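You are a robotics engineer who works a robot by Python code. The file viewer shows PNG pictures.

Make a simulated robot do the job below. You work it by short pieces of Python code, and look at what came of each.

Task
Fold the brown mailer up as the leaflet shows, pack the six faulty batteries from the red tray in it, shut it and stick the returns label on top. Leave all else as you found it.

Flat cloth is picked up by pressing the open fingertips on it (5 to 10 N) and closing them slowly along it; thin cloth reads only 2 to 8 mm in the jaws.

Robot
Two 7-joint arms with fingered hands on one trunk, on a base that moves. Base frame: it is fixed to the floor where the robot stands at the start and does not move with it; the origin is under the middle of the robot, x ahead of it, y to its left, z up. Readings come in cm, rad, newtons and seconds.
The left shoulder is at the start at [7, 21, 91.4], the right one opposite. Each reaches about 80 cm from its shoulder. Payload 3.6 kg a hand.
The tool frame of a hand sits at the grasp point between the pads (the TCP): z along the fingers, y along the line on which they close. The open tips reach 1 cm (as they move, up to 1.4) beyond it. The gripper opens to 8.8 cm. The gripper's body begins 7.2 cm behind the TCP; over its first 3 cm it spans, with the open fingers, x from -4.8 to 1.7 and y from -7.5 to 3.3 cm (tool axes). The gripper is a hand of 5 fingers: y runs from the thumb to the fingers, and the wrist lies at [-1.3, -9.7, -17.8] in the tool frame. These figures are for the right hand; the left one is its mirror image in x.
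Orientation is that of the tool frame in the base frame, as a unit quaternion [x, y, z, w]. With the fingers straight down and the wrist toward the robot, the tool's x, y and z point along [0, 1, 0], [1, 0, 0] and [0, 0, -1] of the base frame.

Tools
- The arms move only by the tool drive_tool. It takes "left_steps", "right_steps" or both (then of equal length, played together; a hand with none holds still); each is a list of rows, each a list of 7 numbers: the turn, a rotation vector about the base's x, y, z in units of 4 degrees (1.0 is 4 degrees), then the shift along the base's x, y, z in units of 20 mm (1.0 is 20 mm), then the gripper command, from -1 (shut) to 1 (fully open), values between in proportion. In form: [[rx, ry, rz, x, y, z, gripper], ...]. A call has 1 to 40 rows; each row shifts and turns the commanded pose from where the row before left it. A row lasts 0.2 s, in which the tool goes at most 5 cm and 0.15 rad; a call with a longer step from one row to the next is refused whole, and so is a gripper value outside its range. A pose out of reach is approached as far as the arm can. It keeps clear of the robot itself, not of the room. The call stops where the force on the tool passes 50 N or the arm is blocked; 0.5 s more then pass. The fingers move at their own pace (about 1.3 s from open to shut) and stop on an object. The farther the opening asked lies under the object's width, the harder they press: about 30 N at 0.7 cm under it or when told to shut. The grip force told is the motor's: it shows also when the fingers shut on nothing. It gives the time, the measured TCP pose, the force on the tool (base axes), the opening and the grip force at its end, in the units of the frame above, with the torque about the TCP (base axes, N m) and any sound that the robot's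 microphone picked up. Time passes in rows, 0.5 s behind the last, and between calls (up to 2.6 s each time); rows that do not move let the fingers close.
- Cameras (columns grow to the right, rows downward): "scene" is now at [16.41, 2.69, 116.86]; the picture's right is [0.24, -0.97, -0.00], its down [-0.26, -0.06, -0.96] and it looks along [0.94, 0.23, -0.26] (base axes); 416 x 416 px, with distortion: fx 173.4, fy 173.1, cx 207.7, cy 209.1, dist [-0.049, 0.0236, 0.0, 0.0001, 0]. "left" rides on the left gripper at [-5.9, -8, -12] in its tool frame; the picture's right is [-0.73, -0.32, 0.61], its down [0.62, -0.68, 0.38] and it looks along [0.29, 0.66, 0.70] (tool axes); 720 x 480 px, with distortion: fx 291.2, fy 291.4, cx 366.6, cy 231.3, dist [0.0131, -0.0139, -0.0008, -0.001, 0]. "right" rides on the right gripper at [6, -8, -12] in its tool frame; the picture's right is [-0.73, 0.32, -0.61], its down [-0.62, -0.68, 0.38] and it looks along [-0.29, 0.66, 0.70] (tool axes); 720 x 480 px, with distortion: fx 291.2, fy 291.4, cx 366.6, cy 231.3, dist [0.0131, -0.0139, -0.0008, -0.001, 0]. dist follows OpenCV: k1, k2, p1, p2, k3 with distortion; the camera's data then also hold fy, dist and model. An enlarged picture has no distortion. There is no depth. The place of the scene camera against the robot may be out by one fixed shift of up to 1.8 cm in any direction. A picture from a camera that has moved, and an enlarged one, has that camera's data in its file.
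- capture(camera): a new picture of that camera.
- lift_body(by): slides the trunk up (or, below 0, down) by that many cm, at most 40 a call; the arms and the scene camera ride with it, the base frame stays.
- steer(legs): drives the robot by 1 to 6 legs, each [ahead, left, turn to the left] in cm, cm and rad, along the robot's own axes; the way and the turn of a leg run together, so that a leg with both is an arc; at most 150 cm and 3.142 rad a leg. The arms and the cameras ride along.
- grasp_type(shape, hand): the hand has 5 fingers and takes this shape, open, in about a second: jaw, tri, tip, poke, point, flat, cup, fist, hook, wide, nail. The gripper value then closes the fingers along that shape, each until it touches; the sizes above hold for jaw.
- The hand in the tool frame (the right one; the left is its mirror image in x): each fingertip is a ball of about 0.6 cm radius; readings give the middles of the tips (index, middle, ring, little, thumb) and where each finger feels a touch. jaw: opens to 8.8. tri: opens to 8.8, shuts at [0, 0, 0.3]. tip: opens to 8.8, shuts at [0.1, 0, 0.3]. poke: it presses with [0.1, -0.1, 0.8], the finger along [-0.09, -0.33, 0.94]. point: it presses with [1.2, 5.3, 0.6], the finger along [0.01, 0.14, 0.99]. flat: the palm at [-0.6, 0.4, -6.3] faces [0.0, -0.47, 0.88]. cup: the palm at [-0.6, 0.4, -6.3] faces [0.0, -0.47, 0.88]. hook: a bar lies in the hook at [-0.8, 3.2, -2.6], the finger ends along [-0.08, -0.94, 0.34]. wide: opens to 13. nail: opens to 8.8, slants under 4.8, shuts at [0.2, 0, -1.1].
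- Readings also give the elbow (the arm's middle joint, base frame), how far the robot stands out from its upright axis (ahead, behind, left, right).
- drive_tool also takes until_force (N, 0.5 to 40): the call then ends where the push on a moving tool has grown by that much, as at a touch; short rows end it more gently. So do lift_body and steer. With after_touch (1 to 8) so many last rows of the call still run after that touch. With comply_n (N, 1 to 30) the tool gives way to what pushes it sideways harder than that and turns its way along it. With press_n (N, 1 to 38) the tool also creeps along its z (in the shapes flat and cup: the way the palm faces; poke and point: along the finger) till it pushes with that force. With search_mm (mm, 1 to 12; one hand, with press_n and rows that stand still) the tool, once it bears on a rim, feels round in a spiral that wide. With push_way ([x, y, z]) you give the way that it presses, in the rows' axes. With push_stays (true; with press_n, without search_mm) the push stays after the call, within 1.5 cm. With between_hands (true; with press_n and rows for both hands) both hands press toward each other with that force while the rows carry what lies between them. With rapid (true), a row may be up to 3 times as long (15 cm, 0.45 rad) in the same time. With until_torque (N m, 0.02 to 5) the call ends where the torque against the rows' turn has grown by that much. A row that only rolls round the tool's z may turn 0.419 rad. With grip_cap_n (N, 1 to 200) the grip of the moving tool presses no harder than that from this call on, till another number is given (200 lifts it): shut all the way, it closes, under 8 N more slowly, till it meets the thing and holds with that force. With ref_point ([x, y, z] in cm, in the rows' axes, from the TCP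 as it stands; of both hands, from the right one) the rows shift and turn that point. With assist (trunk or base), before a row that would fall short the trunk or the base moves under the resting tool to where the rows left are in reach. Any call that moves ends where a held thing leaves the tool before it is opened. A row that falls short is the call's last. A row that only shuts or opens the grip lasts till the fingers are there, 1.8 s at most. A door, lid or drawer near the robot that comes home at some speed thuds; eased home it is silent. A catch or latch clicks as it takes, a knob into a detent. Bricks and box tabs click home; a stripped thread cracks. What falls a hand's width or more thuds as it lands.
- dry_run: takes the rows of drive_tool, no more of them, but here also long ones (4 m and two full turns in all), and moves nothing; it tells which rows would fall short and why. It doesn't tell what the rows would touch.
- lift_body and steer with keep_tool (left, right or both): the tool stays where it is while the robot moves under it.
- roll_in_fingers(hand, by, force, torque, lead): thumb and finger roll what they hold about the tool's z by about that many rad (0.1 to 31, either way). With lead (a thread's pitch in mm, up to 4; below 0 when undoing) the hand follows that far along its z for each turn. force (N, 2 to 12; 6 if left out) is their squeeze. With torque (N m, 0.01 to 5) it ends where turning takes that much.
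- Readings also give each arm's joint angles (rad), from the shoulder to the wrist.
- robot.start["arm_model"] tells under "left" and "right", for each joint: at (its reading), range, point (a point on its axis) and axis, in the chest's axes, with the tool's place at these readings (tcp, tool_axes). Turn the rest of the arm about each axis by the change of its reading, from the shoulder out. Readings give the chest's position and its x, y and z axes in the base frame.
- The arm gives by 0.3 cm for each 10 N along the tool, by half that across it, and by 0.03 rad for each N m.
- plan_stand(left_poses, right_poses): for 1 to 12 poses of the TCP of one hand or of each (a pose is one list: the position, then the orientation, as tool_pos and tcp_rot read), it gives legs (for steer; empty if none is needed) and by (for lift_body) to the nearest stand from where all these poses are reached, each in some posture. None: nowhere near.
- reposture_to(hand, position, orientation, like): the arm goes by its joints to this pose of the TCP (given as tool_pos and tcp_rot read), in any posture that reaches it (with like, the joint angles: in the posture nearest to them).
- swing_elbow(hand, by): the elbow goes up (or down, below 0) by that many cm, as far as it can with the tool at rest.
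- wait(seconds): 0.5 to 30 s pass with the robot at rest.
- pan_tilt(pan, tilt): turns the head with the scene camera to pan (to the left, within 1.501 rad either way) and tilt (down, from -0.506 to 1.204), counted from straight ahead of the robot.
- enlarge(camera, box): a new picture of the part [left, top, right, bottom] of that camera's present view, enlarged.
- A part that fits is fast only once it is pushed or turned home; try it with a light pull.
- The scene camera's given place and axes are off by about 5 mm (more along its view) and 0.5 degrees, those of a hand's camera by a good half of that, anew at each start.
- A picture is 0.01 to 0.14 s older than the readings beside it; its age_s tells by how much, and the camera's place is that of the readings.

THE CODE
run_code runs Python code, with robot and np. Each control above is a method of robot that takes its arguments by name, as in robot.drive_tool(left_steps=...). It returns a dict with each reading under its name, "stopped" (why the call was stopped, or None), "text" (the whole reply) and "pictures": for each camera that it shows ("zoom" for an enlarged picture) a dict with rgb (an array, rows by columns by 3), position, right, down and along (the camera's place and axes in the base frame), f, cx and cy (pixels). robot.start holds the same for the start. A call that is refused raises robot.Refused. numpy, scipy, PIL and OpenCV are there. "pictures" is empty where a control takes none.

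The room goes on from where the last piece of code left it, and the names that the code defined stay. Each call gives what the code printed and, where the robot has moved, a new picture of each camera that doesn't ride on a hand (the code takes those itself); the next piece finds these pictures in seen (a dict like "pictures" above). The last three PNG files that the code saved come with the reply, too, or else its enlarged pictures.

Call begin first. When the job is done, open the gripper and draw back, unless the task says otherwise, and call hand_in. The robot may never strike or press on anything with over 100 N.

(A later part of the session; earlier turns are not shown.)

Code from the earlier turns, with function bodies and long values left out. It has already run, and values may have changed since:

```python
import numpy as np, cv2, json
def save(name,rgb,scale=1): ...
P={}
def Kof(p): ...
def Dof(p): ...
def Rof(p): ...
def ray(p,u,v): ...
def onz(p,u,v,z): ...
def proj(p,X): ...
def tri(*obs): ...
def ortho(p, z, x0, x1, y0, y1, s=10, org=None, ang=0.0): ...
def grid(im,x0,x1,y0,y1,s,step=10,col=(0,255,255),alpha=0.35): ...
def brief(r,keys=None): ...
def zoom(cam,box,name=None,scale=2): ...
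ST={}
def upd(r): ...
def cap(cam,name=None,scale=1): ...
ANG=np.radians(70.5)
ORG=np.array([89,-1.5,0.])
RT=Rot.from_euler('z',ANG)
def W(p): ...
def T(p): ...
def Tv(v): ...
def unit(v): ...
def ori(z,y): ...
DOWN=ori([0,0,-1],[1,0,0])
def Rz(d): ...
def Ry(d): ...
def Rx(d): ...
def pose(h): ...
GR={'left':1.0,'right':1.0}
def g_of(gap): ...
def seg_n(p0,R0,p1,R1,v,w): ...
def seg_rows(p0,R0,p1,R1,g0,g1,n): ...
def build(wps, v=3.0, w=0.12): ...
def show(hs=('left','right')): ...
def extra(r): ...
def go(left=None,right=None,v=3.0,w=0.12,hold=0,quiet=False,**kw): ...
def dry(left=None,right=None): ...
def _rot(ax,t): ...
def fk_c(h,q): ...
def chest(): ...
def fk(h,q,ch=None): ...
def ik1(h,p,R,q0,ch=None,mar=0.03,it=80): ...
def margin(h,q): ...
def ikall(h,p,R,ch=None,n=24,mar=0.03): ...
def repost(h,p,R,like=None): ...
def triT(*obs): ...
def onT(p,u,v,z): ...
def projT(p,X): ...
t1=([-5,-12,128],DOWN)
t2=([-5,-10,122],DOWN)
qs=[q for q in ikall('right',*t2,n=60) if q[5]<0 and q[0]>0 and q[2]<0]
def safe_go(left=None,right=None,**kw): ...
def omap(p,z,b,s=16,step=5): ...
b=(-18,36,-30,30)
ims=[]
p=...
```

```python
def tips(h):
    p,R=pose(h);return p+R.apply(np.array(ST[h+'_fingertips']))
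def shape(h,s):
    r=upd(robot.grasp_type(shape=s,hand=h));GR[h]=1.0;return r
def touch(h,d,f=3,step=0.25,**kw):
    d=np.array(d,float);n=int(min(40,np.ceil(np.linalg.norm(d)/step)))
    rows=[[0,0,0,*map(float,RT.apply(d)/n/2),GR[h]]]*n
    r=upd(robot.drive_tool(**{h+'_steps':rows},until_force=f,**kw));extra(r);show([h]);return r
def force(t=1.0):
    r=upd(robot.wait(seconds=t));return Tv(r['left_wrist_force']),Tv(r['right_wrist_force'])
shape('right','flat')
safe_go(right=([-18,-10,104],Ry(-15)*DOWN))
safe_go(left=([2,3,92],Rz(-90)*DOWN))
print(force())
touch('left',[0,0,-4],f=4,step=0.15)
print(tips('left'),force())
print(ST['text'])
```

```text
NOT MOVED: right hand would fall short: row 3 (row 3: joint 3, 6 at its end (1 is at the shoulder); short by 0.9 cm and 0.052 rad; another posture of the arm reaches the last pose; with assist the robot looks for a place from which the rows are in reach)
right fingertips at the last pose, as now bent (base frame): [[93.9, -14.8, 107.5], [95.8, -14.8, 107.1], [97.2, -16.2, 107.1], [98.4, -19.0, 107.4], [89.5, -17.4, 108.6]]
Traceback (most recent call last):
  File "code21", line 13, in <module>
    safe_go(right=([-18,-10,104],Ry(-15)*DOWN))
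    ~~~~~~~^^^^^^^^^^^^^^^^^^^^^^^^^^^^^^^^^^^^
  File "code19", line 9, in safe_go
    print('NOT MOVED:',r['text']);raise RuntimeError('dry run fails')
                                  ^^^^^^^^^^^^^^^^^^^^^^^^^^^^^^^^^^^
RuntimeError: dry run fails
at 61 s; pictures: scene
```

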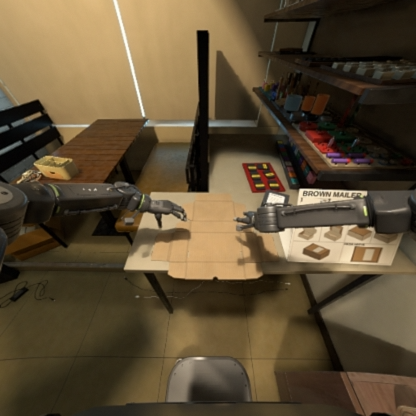

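```python
def tcp_for(tip,R,off): return np.array(tip,float)-R.apply(np.array(off,float))
FLATR=[-0.95,8.34,-1.08];FLATL=[0.95,8.34,-1.08]
def ik_best(h,p,R,q0=None,ch=None):
    # local solution, then slide along the self-motion for the best margin
    q,e=ik1(h,p,R,ST[h+'_joint angles'] if q0 is None else q0,ch,mar=0.0)
    if e>3e-3: return q,-e
    best=(margin(h,q),q)
    for sg in(1,-1):
        qq=q.copy();prev=None
        for k in range(14):
            pp,RR,pts,axs=fk_c(h,qq);J=np.vstack([np.cross(axs,pp-pts).T/25,axs.T]);nv=np.linalg.svd(J)[2][-1]
            if prev is None: nv=nv*sg
            elif nv@prev<0: nv=-nv
            prev=nv;qq,e=ik1(h,p,R,qq+0.15*nv,ch,mar=0.0)
            if e>3e-3: break
            if margin(h,qq)>best[0]: best=(margin(h,qq),qq.copy())
    return best[1],best[0]
def chs(da=0,dl=0,dz=0,yaw=0):
    c,Rc=chest();return c+np.array([da,dl,dz]),Rz(yaw).as_matrix()@Rc
for dz in(0,-8,-15):
  for yaw in(0,25):
    R=Rz(yaw)*Ry(-20)*DOWN;out=[]
    for tip in([-18,-5,104],[-18,-5,87],[-14,-5,87],[-9,-5,94],[-5,-5,93]):
        q,m=ik_best('right',tcp_for(tip,R,FLATR),R,ch=chs(dz=dz));out.append(round(m,2))
    q2,m=ik_best('left',[2,3,89],Rz(-90)*DOWN,ch=chs(dz=dz))
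    print(dz,yaw,out,q,'left',round(m,2),q2)
print(ST['right_joint angles'])
```

```text
0 0 [-0.2, 0.64, 0.6, 0.53, 0.47] [-0.07  0.23 -0.68  1.85 -0.62 -0.95  0.95] left -0.03 [ 1.14 -0.16 -2.42  0.08 -0.08  1.05  1.43]
0 25 [-0.02, 0.59, 0.65, 0.49, 0.62] [ 0.14  0.67 -0.88  1.89 -0.16 -0.62  0.85] left -0.03 [ 1.14 -0.16 -2.42  0.08 -0.08  1.05  1.43]
-8 0 [-0.16, 0.36, 0.41, -0.12, 0.38] [-0.19 -0.02 -0.46  2.1  -0.52 -1.02  0.47] left 0.55 [ 1.39  0.15 -2.01  0.75 -0.64  0.87  1.76]
-8 25 [-0.27, 0.28, 0.35, 0.24, 0.38] [ 0.24  0.77 -0.88  2.14  0.   -0.84  0.82] left 0.55 [ 1.39  0.15 -2.01  0.75 -0.64  0.87  1.76]
-15 0 [-0.22, -0.22, -0.2, -0.05, 0.0] [ 1.93  0.09 -2.57  2.26  0.42 -1.41  2.65] left 0.53 [ 1.56  0.22 -2.03  0.95 -0.63  0.87  1.89]
-15 25 [-0.4, 0.04, 0.12, 0.06, 0.21] [ 0.37  0.82 -0.86  2.31  0.16 -1.03  0.8 ] left 0.53 [ 1.56  0.22 -2.03  0.95 -0.63  0.87  1.89]
[1.662, 0.665, -2.162, 1.836, 0.717, -0.922, 1.635]
at 61 s; pictures: none, as the robot has not moved
```

```python
r=upd(robot.steer(legs=[[5,0,0]]));extra(r);show();print(chest()[0])
Rf=Rz(20)*Ry(-15)*DOWN
try:
    safe_go(right=[(tcp_for([-3,-12,97],Rf,FLATR),Rf),(tcp_for([-13,-12,95],Rf,FLATR),Rf)])
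except RuntimeError: pass
print(ST['right_joint angles'],tips('right'))
```

```text
left: p[  4.94  16.26 102.94] z[ 0.05 -0.26 -0.97] y[ 0.17 -0.95  0.26] F[ 1.04  0.05 -0.4 ] gap 8.77 gf 0.0 elbow[-19.23  39.03 133.97]
right: p[  2.65 -12.75 101.26] z[ 0.  0. -1.] y[ 1.   -0.01  0.  ] F[-0.37 -0.45  0.1 ] gap 0.0 gf 0.0 elbow[-19.34 -36.11 134.28]
[-52.32   1.91 133.55]
  >> right joints allow a turn about the tool's z of: [0.349, -1.222]
right: p[-20.55 -13.92  91.68] z[ 0.24  0.09 -0.97] y[0.91 0.33 0.26] F[-1.31 -0.78 -1.  ] gap 0.0 gf 0.0 elbow[-32.09 -44.43 122.4 ]
[0.904, 1.044, -2.145, 2.281, -0.602, -1.1, 1.829] [[-14.18 -10.66  95.29]
 [-12.49 -11.99  95.54]
 [-12.64 -13.89  95.72]
 [-14.05 -16.43  96.29]
 [-18.32  -9.55  96.82]]
at 66 s; pictures: scene
```

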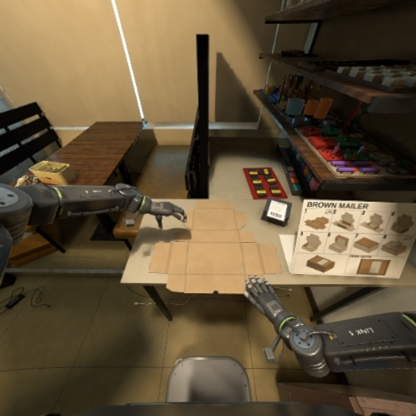

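```python
safe_go(left=([2,3,92],Rz(-90)*DOWN))
print(force())
touch('left',[0,0,-4],f=4,step=0.15)
print(tips('left'),force())
print(ST['text'])
```

```text
>> left joints allow a turn about the tool's z of: [0.524, -0.524]
left: p[ 2.16  3.18 91.84] z[-0. -0. -1.] y[ 0. -1.  0.] F[ 0.4   0.36 -0.7 ] gap 8.77 gf 0.2 elbow[-15.63  26.19 127.9 ]
(array([-0.32, -0.01,  0.4 ]), array([0.88, 0.52, 0.5 ]))
  >> left joints allow a turn about the tool's z of: [0.349, -0.524] | stopped in row 21 (left hand): the force on the tool changed by as much as was asked; the commanded pose now lies on the row's line, as far along as the tool got
left: p[ 2.03  2.84 89.27] z[ 0.   -0.01 -1.  ] y[ 0.   -1.    0.01] F[0.18 0.38 0.2 ] gap 8.77 gf 0.1 elbow[-16.71  26.58 124.34]
[[ 1.6  -2.09 89.06]
 [ 2.89 -2.24 89.  ]
 [ 4.34 -2.16 89.34]
 [ 5.64 -1.97 90.89]
 [ 2.01  7.84 89.19]] (array([ 0.01, -0.32, -0.1 ]), array([0.4 , 0.67, 0.6 ]))
clock: 74.2
left_tool_pos: [86.99, 1.35, 89.28]
left_tcp_rot: [0.816, 0.578, 0.002, 0.002]
left_wrist_force: [0.3, -0.1, -0.1]
left_mean force: [-0.08, -0.09, 0.24]
left_wrist_torque: [0.01, -0.01, -0.01]
left_finger_gap: 8.77
left_grip_force: 0.1
left_shape: jaw
left_fingertips: [[-0.44, 4.93, 0.24], [0.85, 5.08, 0.3], [2.3, 5.01, -0.04], [3.6, 4.83, -1.59], [-0.01, -5.0, 0.05]]
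left_joint angles: [1.295, 0.175, -2.143, 0.881, -0.522, 0.642, 1.655]
left_elbow: [58.37, -8.38, 124.34]
right_tool_pos: [95.3, -25.58, 91.68]
right_tcp_rot: [-0.003, 0.992, 0.129, 0.0]
right_wrist_force: [-0.5, 0.6, 0.6]
right_mean force: [0.47, 0.07, -0.15]
right_wrist_torque: [-0.03, 0.02, 0.02]
right_finger_gap: 0.0
right_grip_force: 0.0
right_shape: flat
right_fingertips: [[0.9, 7.79, -1.67], [-0.92, 8.95, -1.62], [-2.66, 8.24, -2.0], [-4.57, 6.27, -3.11], [3.35, 4.78, -4.05]]
right_joint angles: [0.908, 1.047, -2.145, 2.286, -0.599, -1.1, 1.826]
right_elbow: [119.85, -46.61, 122.1]
trunk travel left (down, up): [-87.7, 6.3]
robot x, y, heading: [70.02, -50.85, 1.238]
stands out: [60.4, 26.7, 31.7, 53.5]
chest position: [69.99, -50.08, 134.16]
chest axes: [[0.3252, 0.9457, -0.0026], [-0.9457, 0.3252, 0.0009], [0.0017, 0.0022, 1.0]]
head pan, tilt: [-0.002, 0.799]
at 74 s; pictures: scene
```

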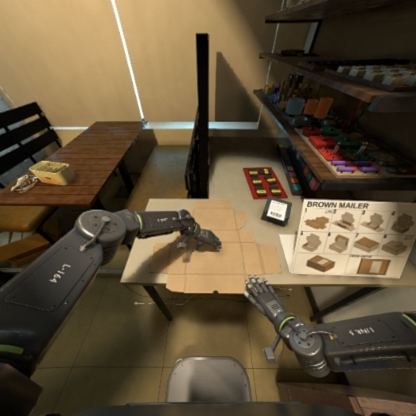

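```python
def step(h,d,hold=3,rot=(0,0,0),n=1,**kw):
    rows=[[*map(float,RT.apply(np.array(rot,float))/4/n),*map(float,RT.apply(np.array(d,float))/2/n),GR[h]]]*n+[[0,0,0,0,0,0,GR[h]]]*hold
    r=upd(robot.drive_tool(**{h+'_steps':rows},**kw))
    if r['stopped']: extra(r)
    return r
def F(h): 
    return Tv(ST[h+'_mean force'] if ST.get(h+'_mean force') is not None else ST[h+'_wrist_force'])
def force(t=1.0):
    r=upd(robot.wait(seconds=t));return Tv(r['left_mean force']),Tv(r['right_mean force'])
_upd=upd
def upd(r):
    for k in list(ST):
        if 'mean force' in k or 'touch' in k: ST.pop(k)
    return _upd(r)
for i in range(8):
    r=step('left',[0,0,-0.1]);print(pose('left')[0],F('left'),tips('left')[:,2],[ (k,r[k]) for k in r if 'touch' in k])
    if F('left')[2]>9: break
```

```text
[ 1.96  2.87 89.25] [0.35 0.08 1.86] [89.05 89.06 89.33 90.87 89.16] [('left_touch', [None, [0.73, 5.36, 0.86], None, None, None])]
[ 1.99  2.88 89.23] [0.79 0.66 4.17] [89.04 88.93 89.33 90.88 89.12] [('left_touch', [None, [0.74, 5.34, 1.08], None, None, None])]
[ 2.03  2.97 89.11] [0.84 0.83 6.18] [88.93 88.82 89.23 90.78 88.99] [('left_touch', [None, [0.81, 5.33, 0.93], None, None, None])]
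[ 2.    2.97 89.11] [0.78 0.53 7.34] [88.95 88.84 89.24 90.8  88.98] [('left_touch', [None, [0.83, 5.3, 0.87], None, None, None])]
[ 1.99  2.91 89.08] [ 1.47  1.68 10.75] [88.93 88.82 89.23 90.78 88.9 ] [('left_touch', [None, [0.88, 5.22, 0.93], None, None, [-0.07, -5.1, 0.66]])]
at 79 s; pictures: scene
```

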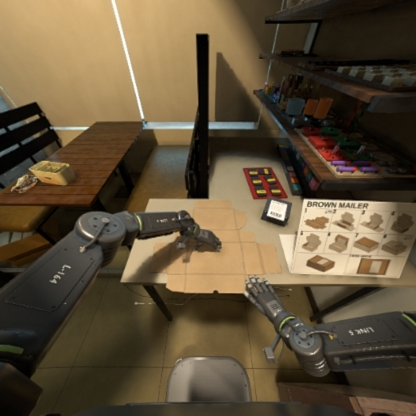

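```python
ZC=88.3
def off(h,i): return np.array(ST[h+'_fingertips'][i])
FLATR=off('right',1)
Rf=Rz(15)*Ry(-18)*DOWN
tp=lambda t:(tcp_for(t,Rf,FLATR),Rf)
safe_go(right=[tp([-18,-5,95]),tp([-18,-5,86.8]),tp([-14.5,-5,86.8])],v=2)
print(tips('right'),force())
for z in(87.4,88.0,88.8,89.8):
    go(right=tp([-14.3,-5,z]),v=0.5,hold=4,quiet=True);print(tips('right')[1],F('right'),F('left'),ST.get('right_touch'))
def look(name='v.png',box=(130,170,290,330),hands=True,scale=2):
    z=zoom('scene',box)['rgb'];z=cv2.resize(z,(960,960),interpolation=cv2.INTER_CUBIC)
    if hands:
        P['l']=cap('left');P['r']=cap('right')
        z=np.hstack([z,np.vstack([P['l']['rgb'],np.clip(P['r']['rgb']*1.3,0,255).astype(np.uint8)])])
    save(name,z)
look()
```

```text
>> right joints allow a turn about the tool's z of: [1.571, -1.92] | left_touch: [-, [0.83, 5.23, 0.95], -, -, [-0.03, -5.15, 0.77]] | right_touch: [-, [-0.93, 8.29, -3.07], -, -, -]
right: p[-22.4   -6.13  82.77] z[ 0.3   0.08 -0.95] y[0.92 0.25 0.31] F[-1.88  0.82 -1.2 ] gap 0.0 gf 0.0 elbow[-39.43 -37.04 109.62]
[[-16.    -3.46  86.79]
 [-14.57  -4.85  86.96]
 [-14.75  -6.81  87.24]
 [-16.39  -9.23  87.68]
 [-20.12  -2.04  88.11]] (array([ 1.78,  1.  , 10.3 ]), array([-0.85,  0.38, -1.15]))
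[-14.41  -4.97  87.03] [-1.61  0.47 -1.61] [ 1.66  0.99 10.57] [None, [-0.81, 8.21, -3.37], None, None, None]
[-14.62  -5.12  87.36] [-1.13  0.14 -1.57] [ 1.6   0.93 10.33] [None, None, [-2.74, 7.7, -3.07], None, None]
[-14.63  -5.11  88.18] [-2.63  0.52 -1.92] [ 1.47  1.17 11.61] [None, None, [-2.93, 7.82, -3.2], None, None]
[-14.62  -4.83  89.26] [-1.15 -0.75 -2.91] [ 1.24  1.5  14.41] [None, None, [-2.86, 7.85, -3.08], None, None]
at 92 s; pictures: scene, v.png
```

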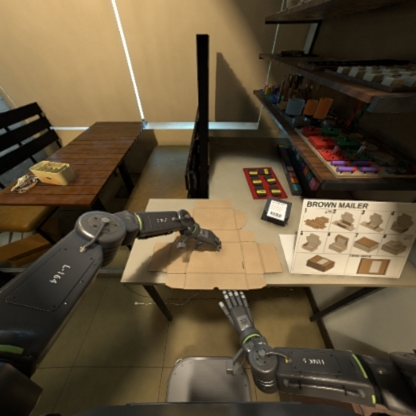

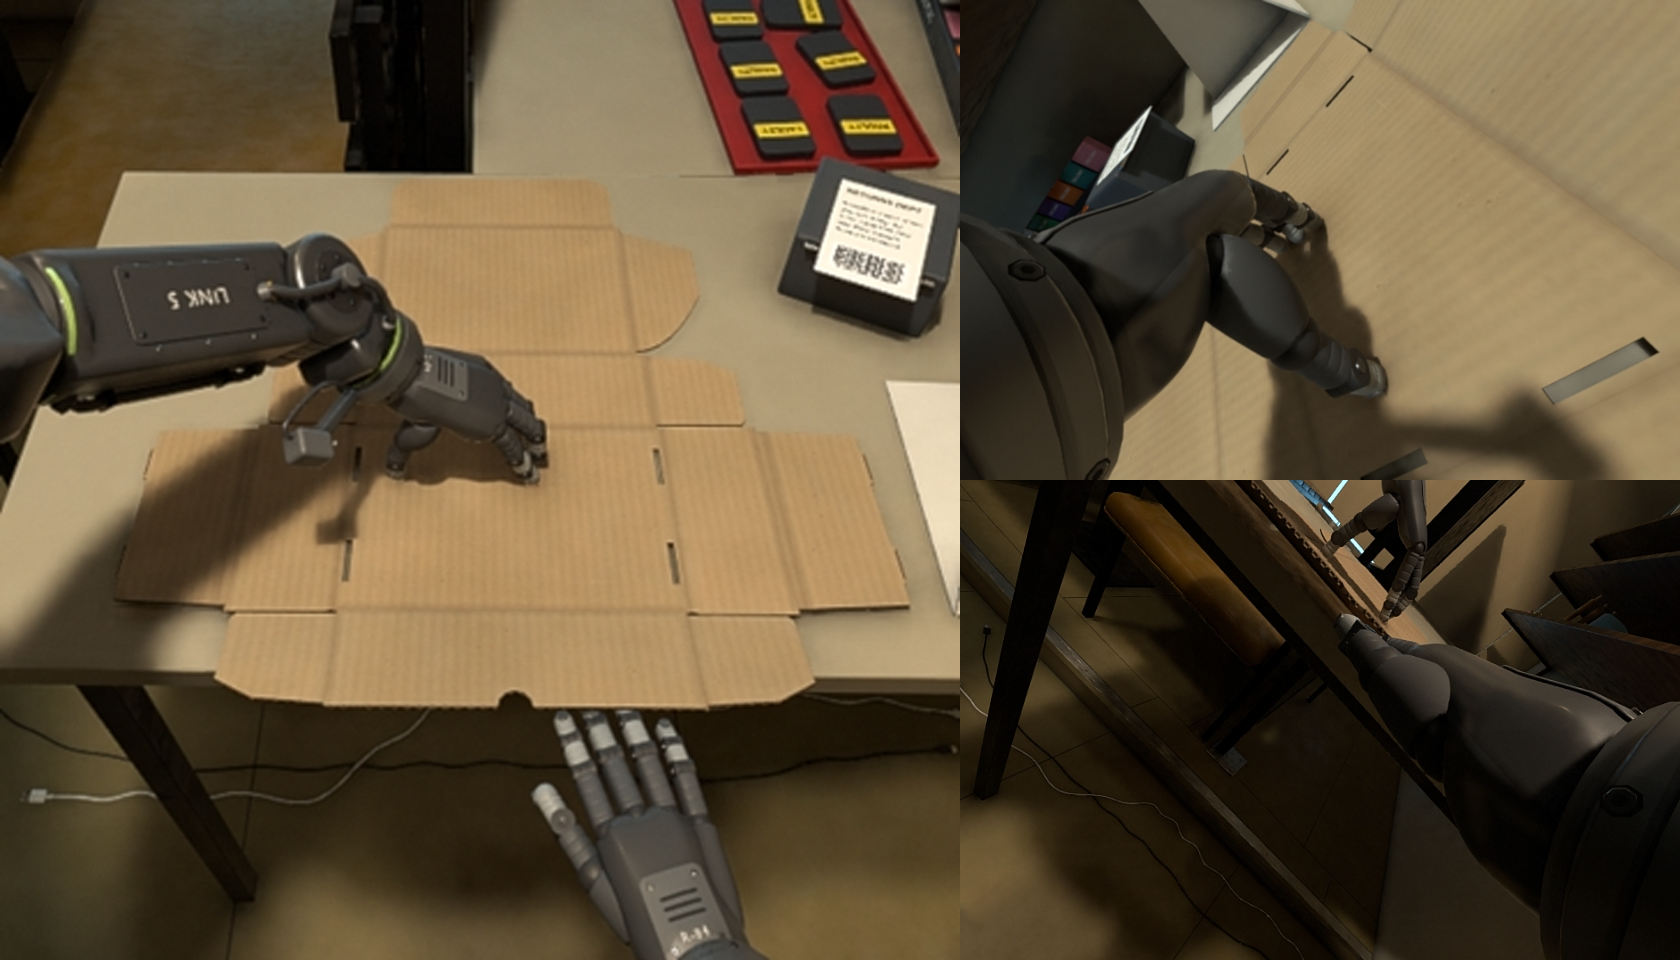

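```python
def arc_front(th,r=5.5,l=-5,ha=-8.6,o=0.75):
    t=np.radians(th);return [ha-r*np.cos(t)-o*np.sin(t),l,88.25+r*np.sin(t)-o*np.cos(t)]
for th in(30,40,50,60,70,80,90):
    go(right=tp(arc_front(th)),v=0.5,hold=4,quiet=True);print(th,tips('right')[1],F('right'),F('left'),ST.get('right_touch'))
    if np.linalg.norm(F('right'))>10: break
look('v1.png')
for th in(80,70,60,50):
    go(right=tp(arc_front(th)),v=0.5,hold=4,quiet=True);print(th,tips('right')[1],F('right'),F('left'),ST.get('right_touch'))
    if not any(ST.get('right_touch') or []): break
look('v2.png')
```

```text
30 [-13.98  -5.04  89.82] [-3.28  0.78 -3.22] [ 1.93 -0.18 15.84] [None, None, [-2.87, 8.0, -4.08], None, None]
40 [-13.64  -4.91  90.57] [-3.01 -0.15 -3.04] [ 1.73  0.4  16.32] [None, None, [-3.22, 8.45, -2.44], None, None]
50 [-12.87  -5.06  91.52] [-4.43  0.63 -3.25] [ 1.67  0.64 16.3 ] [None, None, [-2.98, 8.43, -2.35], None, None]
60 [-12.15  -5.19  92.31] [-4.84  0.51 -3.36] [ 3.32  0.15 16.72] [None, None, [-3.2, 8.42, -2.48], None, None]
70 [-11.45  -5.31  92.77] [-4.72 -1.14 -2.95] [ 4.56  0.44 15.69] [None, [-1.13, 9.4, -1.36], [-3.19, 8.75, -1.97], None, None]
80 [-10.61  -5.1   93.68] [-4.31 -1.94 -2.81] [ 3.91  0.13 14.91] [None, [-1.26, 9.36, -1.54], [-3.02, 8.88, -2.1], None, None]
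90 [-9.2  -4.63 94.1 ] [-4.23 -0.83 -1.74] [ 4.79 -1.13 11.92] [None, [-1.08, 9.75, -1.95], None, None, None]
80 [-10.2   -4.97  93.92] [-2.29 -0.22 -0.79] [ 3.53 -1.08  9.18] [None, [-1.47, 9.77, -1.87], None, None, None]
70 [-11.41  -4.91  92.86] [-1.02  0.27 -0.22] [ 2.92 -0.82  9.37] [None, [-1.3, 9.54, -1.37], None, None, None]
60 [-12.06  -5.14  92.41] [-0.03 -0.   -0.1 ] [ 2.57 -0.22 10.05] None
at 115 s; pictures: scene, v1.png, v2.png
```

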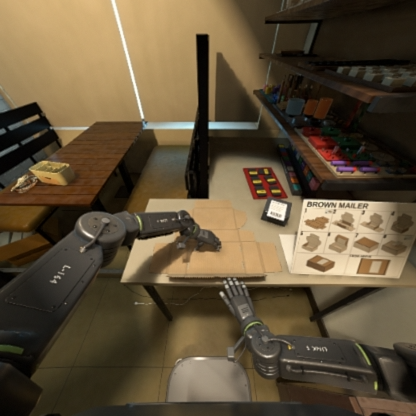

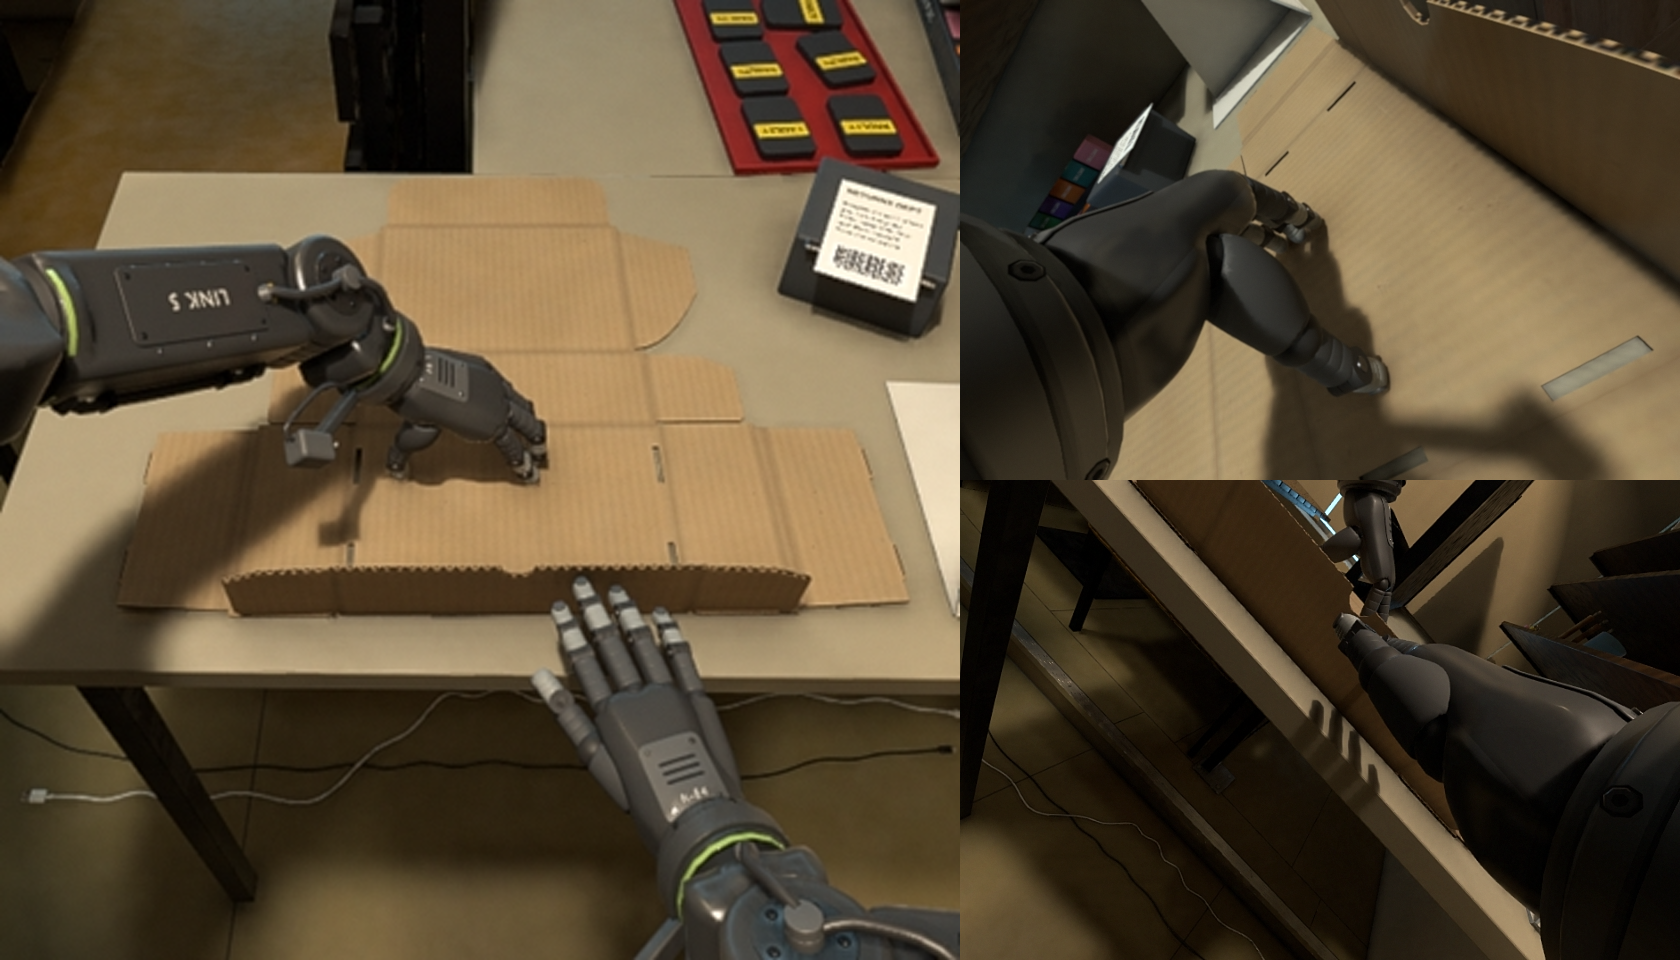

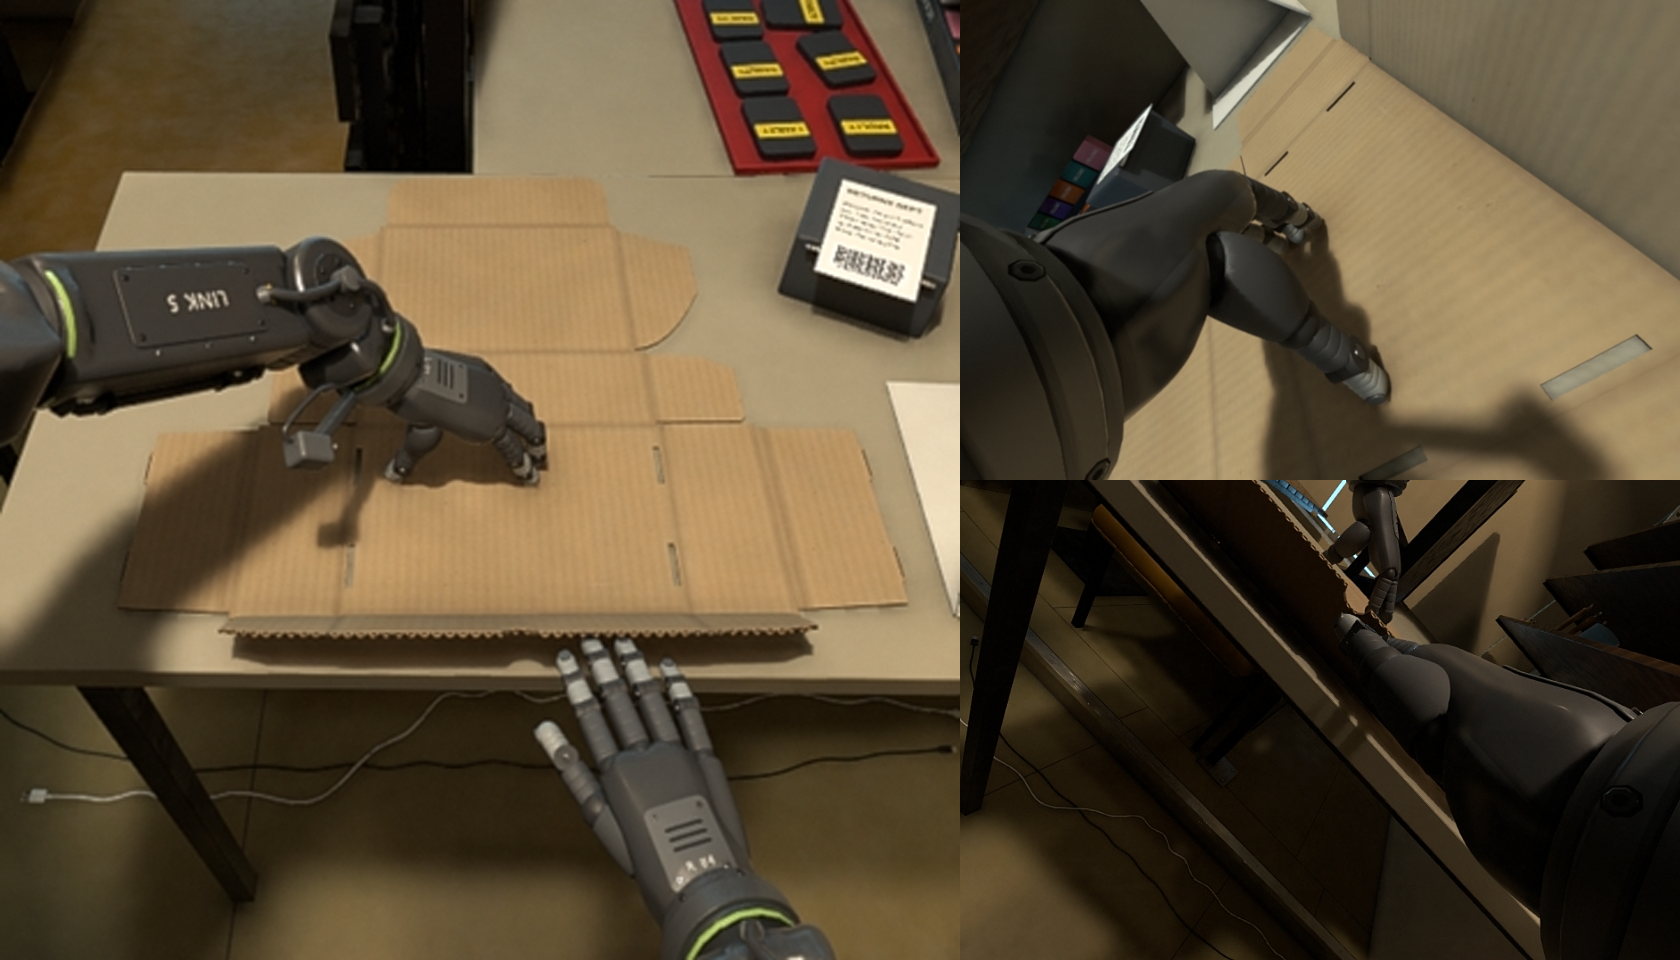

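```python
FLATL=FLATR*np.array([-1,1,1])
def evalpath(h,poses,ch,q0=None):
    q=np.array(ST[h+'_joint angles'] if q0 is None else q0);out=[]
    for p,R in poses:
        q2,m=ik_best(h,p,R,q,ch)
        if m>=0: q=q2
        out.append(round(m,2))
    return out,q
def fl(h,tip,yaw,pitch=-18,roll=0):
    R=Rz(yaw)*Rx(roll)*Ry(pitch)*DOWN;return (tcp_for(tip,R,FLATR if h=='right' else FLATL),R)
Lp=[fl('left',[20,20,89.2],-55),fl('left',[22,13.5,89.2],-55),fl('left',[19,13.5,99],-70),fl('left',[8,13.5,104],-95),fl('left',[-3,13.5,101],-95)]
Rp=[([-10.7,-4,92.8],Ry(-25)*DOWN),([-10.7,-4,100],Ry(-20)*DOWN),([-4,-4,89],Ry(-10)*DOWN),([-4,-4,89],Rz(30)*Ry(-10)*DOWN)]
for da in(0,4,8):
  for dz in(0,-6,-12):
    ch=chs(da=da,dz=dz);print(da,dz,evalpath('left',Lp,ch)[0],evalpath('right',Rp,ch)[0])
```

```text
0 0 [-0.22, -0.27, -0.15, -0.04, 0.44] [0.52, 0.29, 0.4, 0.73]
0 -6 [-0.1, -0.14, -0.06, 0.0, 0.44] [0.33, 0.15, 0.26, 0.62]
0 -12 [0.27, -0.01, 0.23, 0.03, 0.41] [0.18, 0.03, 0.13, 0.46]
4 0 [-0.1, -0.12, -0.01, 0.2, 0.53] [0.44, 0.2, 0.42, 0.64]
4 -6 [0.49, 0.43, 0.51, 0.23, 0.51] [0.25, 0.05, 0.28, 0.48]
4 -12 [0.76, 0.82, 0.54, 0.22, 0.47] [0.09, -0.06, 0.12, 0.34]
8 0 [0.47, 0.43, 0.63, 0.36, 0.6] [0.38, 0.13, 0.41, 0.55]
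8 -6 [0.82, 0.88, 0.67, 0.36, 0.56] [0.19, -0.03, 0.28, 0.37]
8 -12 [0.87, 0.94, 0.66, 0.34, 0.51] [0.02, -0.14, 0.14, 0.22]
at 115 s; pictures: none, as the robot has not moved
```

```python
p,R=pose('right')
go(right=[(p+[-2.5,0,0],R),(p+[-2.5,-2,9],R)],v=2)
pl,Rl=pose('left');go(left=[(pl+[0,0,3],Rl),([-2,20,100],Rz(-55)*Ry(-15)*DOWN)],v=2)
r=upd(robot.steer(legs=[[8,0,0]]));extra(r);show();print(chest()[0])
shape('right','jaw');shape('left','flat')
upd(robot.pan_tilt(pan=0.0,tilt=0.95))
P['s']=cap('scene')
def tbox(b=(-22,38,-34,34),z=92):
    p=cap('scene');c=projT(p,[[b[0],b[2],z],[b[0],b[3],z],[b[1],b[2],z],[b[1],b[3],z]])
    m=(c.min(0)+c.max(0))/2;s=(c.max(0)-c.min(0)).max()/2
    return [max(0,m[0]-s),max(0,m[1]-s),min(416,m[0]+s),min(416,m[1]+s)]
def look(name='v.png',b=(-20,36,-29,29),z=92,hands=True):
    P['z']=zoom('scene',tbox(b,z));z=cv2.resize(P['z']['rgb'],(960,960),interpolation=cv2.INTER_CUBIC)
    if hands:
        P['l']=cap('left');P['r']=cap('right')
        z=np.hstack([z,np.vstack([P['l']['rgb'],np.clip(P['r']['rgb']*1.3,0,255).astype(np.uint8)])])
    save(name,z)
look()
b=(-18,36,-30,30)
save('o.png',np.hstack([omap(P['z'],88.3,b),omap(P['r'],88.3,b)]))
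```

```text
>> right joints allow a turn about the tool's z of: [1.047, -4.712] | left_touch: [-, [0.81, 5.22, 0.95], -, -, -]
right: p[-22.26  -8.18  97.55] z[ 0.3   0.08 -0.95] y[0.92 0.25 0.31] F[ 0.48 -0.47 -0.5 ] gap 0.0 gf 0.1 elbow[-39.93 -42.07 114.25]
  >> left joints allow a turn about the tool's z of: [5.061, -2.618]
left: p[-2.25 19.87 99.51] z[ 0.13 -0.2  -0.97] y[ 0.55 -0.8   0.24] F[-0.06 -0.13  0.6 ] gap 8.62 gf 0.0 elbow[-26.71  47.   132.5 ]
   left off by [-0.25 -0.13 -0.49] 1.3 deg
left: p[ 5.56 19.91 99.67] z[ 0.13 -0.2  -0.97] y[ 0.55 -0.8   0.24] F[0.09 0.03 0.  ] gap 8.62 gf 0.0 elbow[-18.54  47.36 132.25]
right: p[-14.3   -8.03  97.56] z[ 0.3   0.08 -0.95] y[0.92 0.25 0.31] F[-0.39 -0.99  0.  ] gap 0.0 gf 0.1 elbow[-32.08 -42.1  114.37]
[-44.23   2.   134.22]
at 126 s; pictures: scene, v.png, o.png
```

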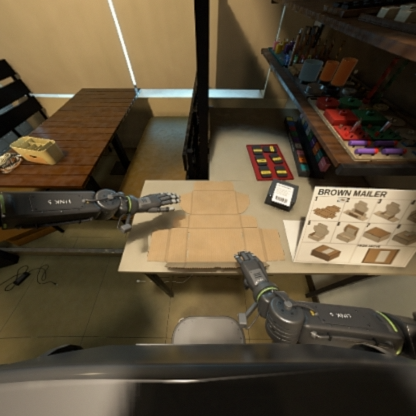

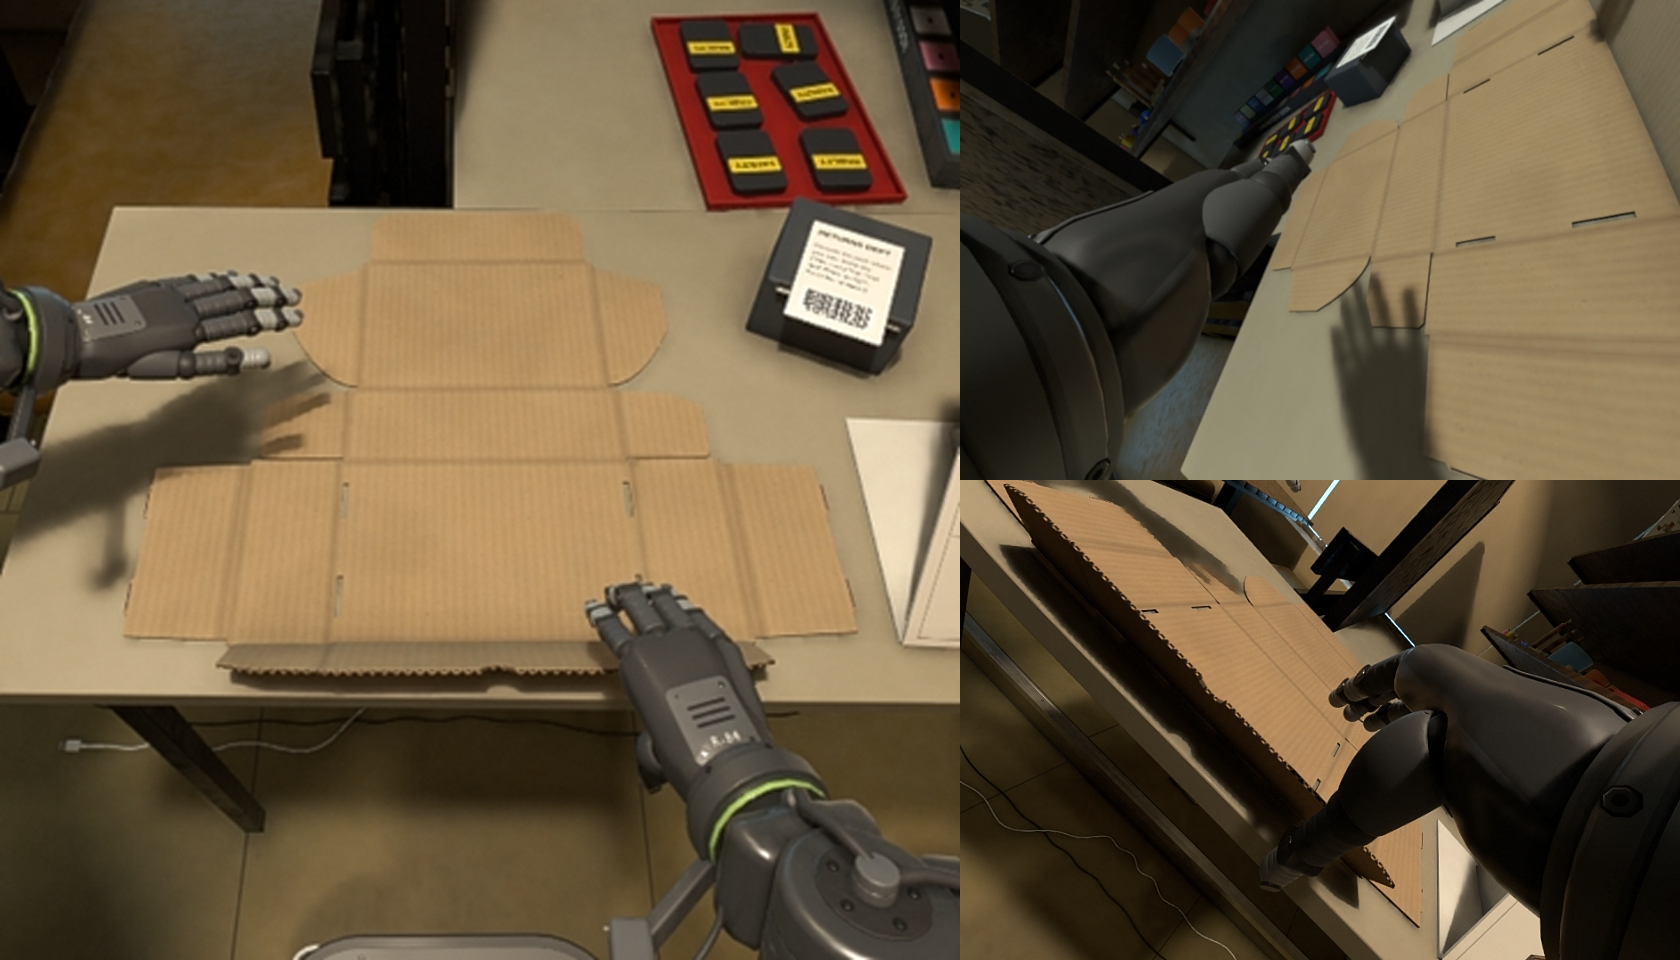

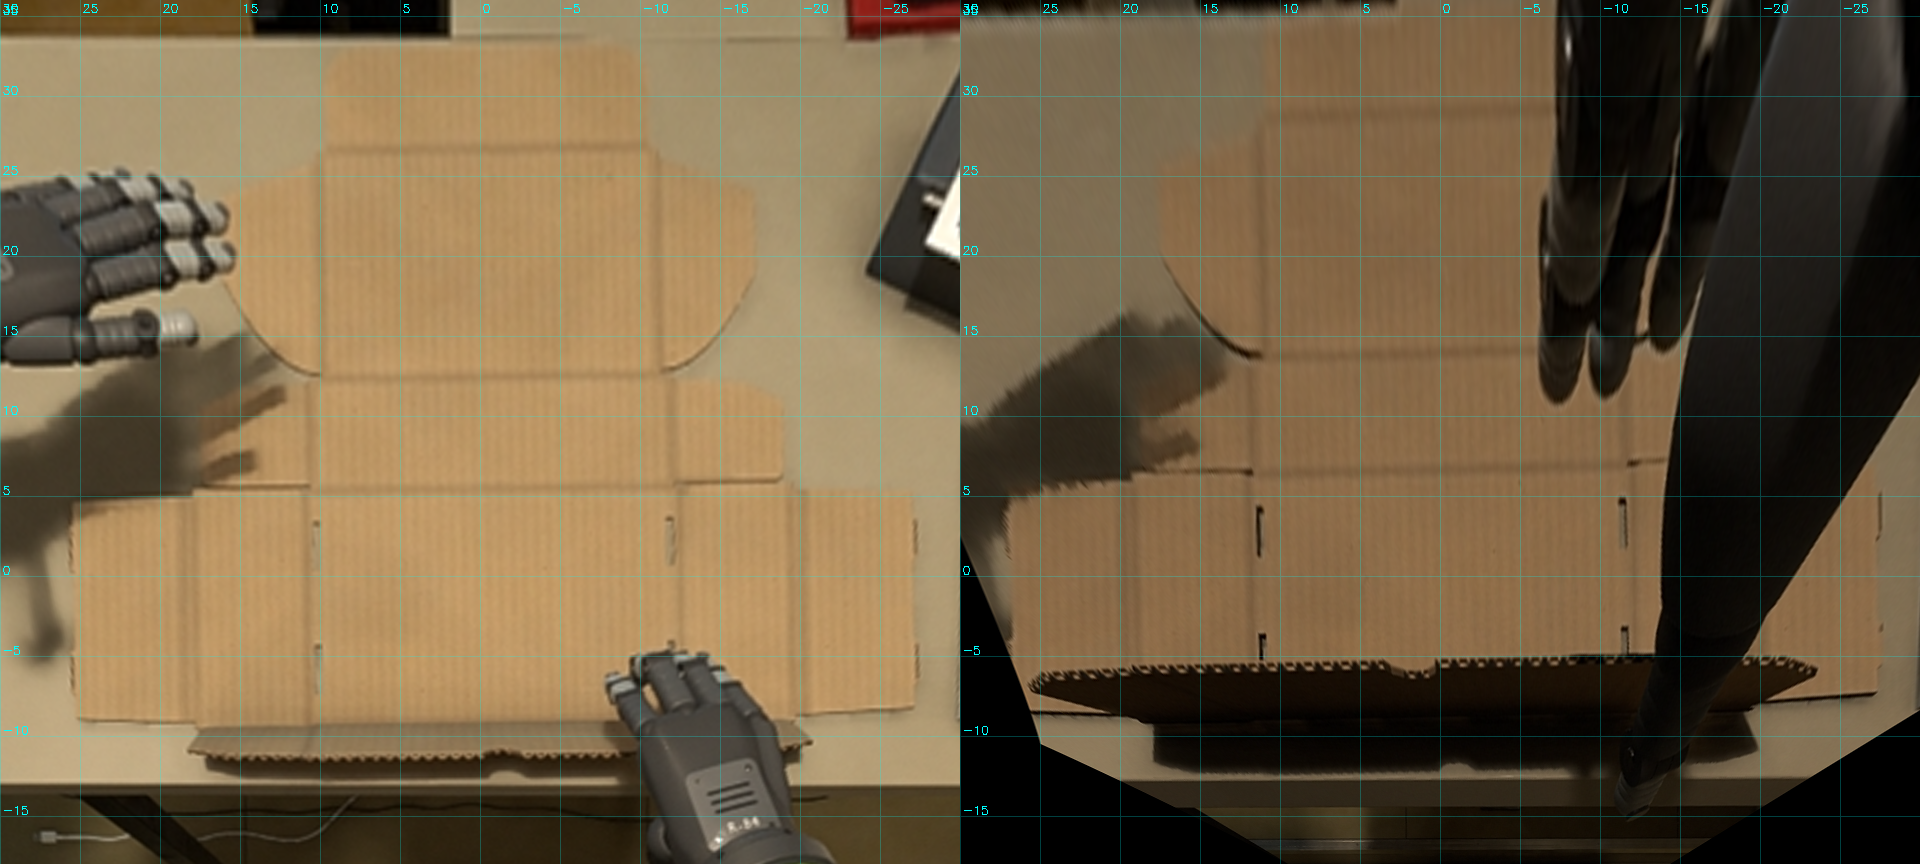

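```python
SC=RT.apply(np.array([0.4,0.8,1.4]))
def cap(cam,name=None,scale=1):
    p=dict(robot.capture(camera=cam)['pictures'][cam])
    if cam=='scene': p['position']=np.array(p['position'])+SC
    if name: save(name,p['rgb'],scale)
    return p
def zoom(cam,box,name=None,scale=2):
    r=robot.enlarge(camera=cam,box=[int(b) for b in box]); p=dict(r['pictures']['zoom'])
    if cam=='scene': p['position']=np.array(p['position'])+SC
    if name: save(name,p['rgb'],scale)
    return p
B=dict(a=-0.85,l=0.0,z=88.23,yaw=1.0,front=63,back=0,lid=0,tuck=0,fL=0,fR=0,eFL=0,eFR=0,eBL=0,eBR=0,sL=0,sR=0,r1L=0,r2L=0,r1R=0,r2R=0,tilt=0)
HA,HL,HW=7.52,11.6,7.15
def H4(R=np.eye(3),t=(0,0,0)):
    M=np.eye(4);M[:3,:3]=R;M[:3,3]=t;return M
def child(M,org,outdeg,ang):
    # child frame: x outward along panel, y along crease, z inner normal
    return M@H4(Rz(outdeg).as_matrix()@Ry(-ang).as_matrix(),(org[0],org[1],0))
def frames(B):
    Fm={};M=H4((Rz(B['yaw'])*Ry(B.get('tilt',0))).as_matrix(),(B['a'],B['l'],B['z']));Fm['base']=M
    Fm['front']=child(M,(-HA,0),180,B['front']);Fm['back']=child(M,(HA,0),0,B['back'])
    Fm['lid']=child(Fm['back'],(HW,0),0,B['lid']);Fm['tuck']=child(Fm['lid'],(14.7,0),0,B['tuck'])
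    for s,k in((1,'L'),(-1,'R')):
        Fm['f'+k]=child(Fm['lid'],(0,10.65*s),90*s,B['f'+k])
        Fm['eB'+k]=child(Fm['back'],(0,11.4*s),90*s,B['eB'+k]);Fm['eF'+k]=child(Fm['front'],(0,-11.4*s),-90*s,B['eF'+k])
        Fm['s'+k]=child(M,(0,HL*s),90*s,B['s'+k]);Fm['r1'+k]=child(Fm['s'+k],(7.25,0),0,B['r1'+k]);Fm['r2'+k]=child(Fm['r1'+k],(0.6,0),0,B['r2'+k])
    return Fm
rect=lambda x0,x1,y:[(x0,-y),(x1,-y),(x1,y),(x0,y)]
ear=np.array([(0,0.25),(6.9,0.25),(6.9,5.3),(4.8,6.7),(0,6.8)]);flap=np.array([(0,0.2),(2,0.9),(4,3),(6.1,6.3),(6.1,12),(0,13.7)])
POLY={'base':rect(-HA,HA,HL),'front':rect(0,HW,11.4),'back':rect(0,HW,11.4),'lid':rect(0,14.7,10.65),'tuck':[(0,-10.2),(5,-10.1),(6.4,-8.8),(6.4,8.8),(5,10.1),(0,10.2)],
 'fL':flap*[1,-1],'fR':flap,'eBL':ear*[1,-1],'eBR':ear,'eFL':ear,'eFR':ear*[1,-1]}
for k in'LR':
    POLY['s'+k]=rect(0,7.25,7.55);POLY['r1'+k]=rect(0,0.6,7.3);POLY['r2'+k]=[(0,-7.2),(7.1,-6.95),(7.1,6.95),(0,7.2)]
def pt(name,x,y,z=0,b=None):
    return (frames(b or B)[name]@np.array([x,y,z,1.]))[:3]
def polys(b=None):
    Fm=frames(b or B);return {k:np.array([(Fm[k]@np.array([x,y,0,1.]))[:3] for x,y in POLY[k]]) for k in POLY}
def overlay(p,b=None,sc=1.0,gain=1.0,only=None):
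    im=np.clip(p['rgb']*gain,0,255).astype(np.uint8)
    if sc!=1: im=cv2.resize(im,None,fx=sc,fy=sc,interpolation=cv2.INTER_CUBIC)
    im=np.ascontiguousarray(im);ov=im.copy()
    for k,Q in polys(b).items():
        if only and k not in only: continue
        for i in range(len(Q)):
            X=np.linspace(Q[i],Q[(i+1)%len(Q)],8);Xw=ORG+RT.apply(X);C=(Xw-p['position'])@Rof(p).T
            ok=(C[:,2]>2)&((C[:,0]**2+C[:,1]**2)/np.maximum(C[:,2],1e-3)**2<3)
            if ok.sum()<2: continue
            uv=(proj(p,Xw[ok])+0.5)*sc-0.5
            cv2.polylines(ov,[np.round(uv*8).astype(np.int32)],False,(0,255,255),1,cv2.LINE_AA,3)
    return cv2.addWeighted(ov,0.7,im,0.3,0)
def look(name='v.png',b=(-20,36,-29,29),z=92,ov=True,new=True):
    if new: P['z']=zoom('scene',tbox(b,z));P['l']=cap('left');P['r']=cap('right')
    f=overlay if ov else (lambda p,sc=1.0,gain=1.0:overlay(p,sc=sc,gain=gain,only=['none']))
    zz=f(P['z'],sc=960/P['z']['rgb'].shape[0]);zz=zz[:960]
    save(name,np.hstack([zz,np.vstack([f(P['l']),f(P['r'],gain=1.3)])]))
look()
```

```text
at 126 s; pictures: v.png
```

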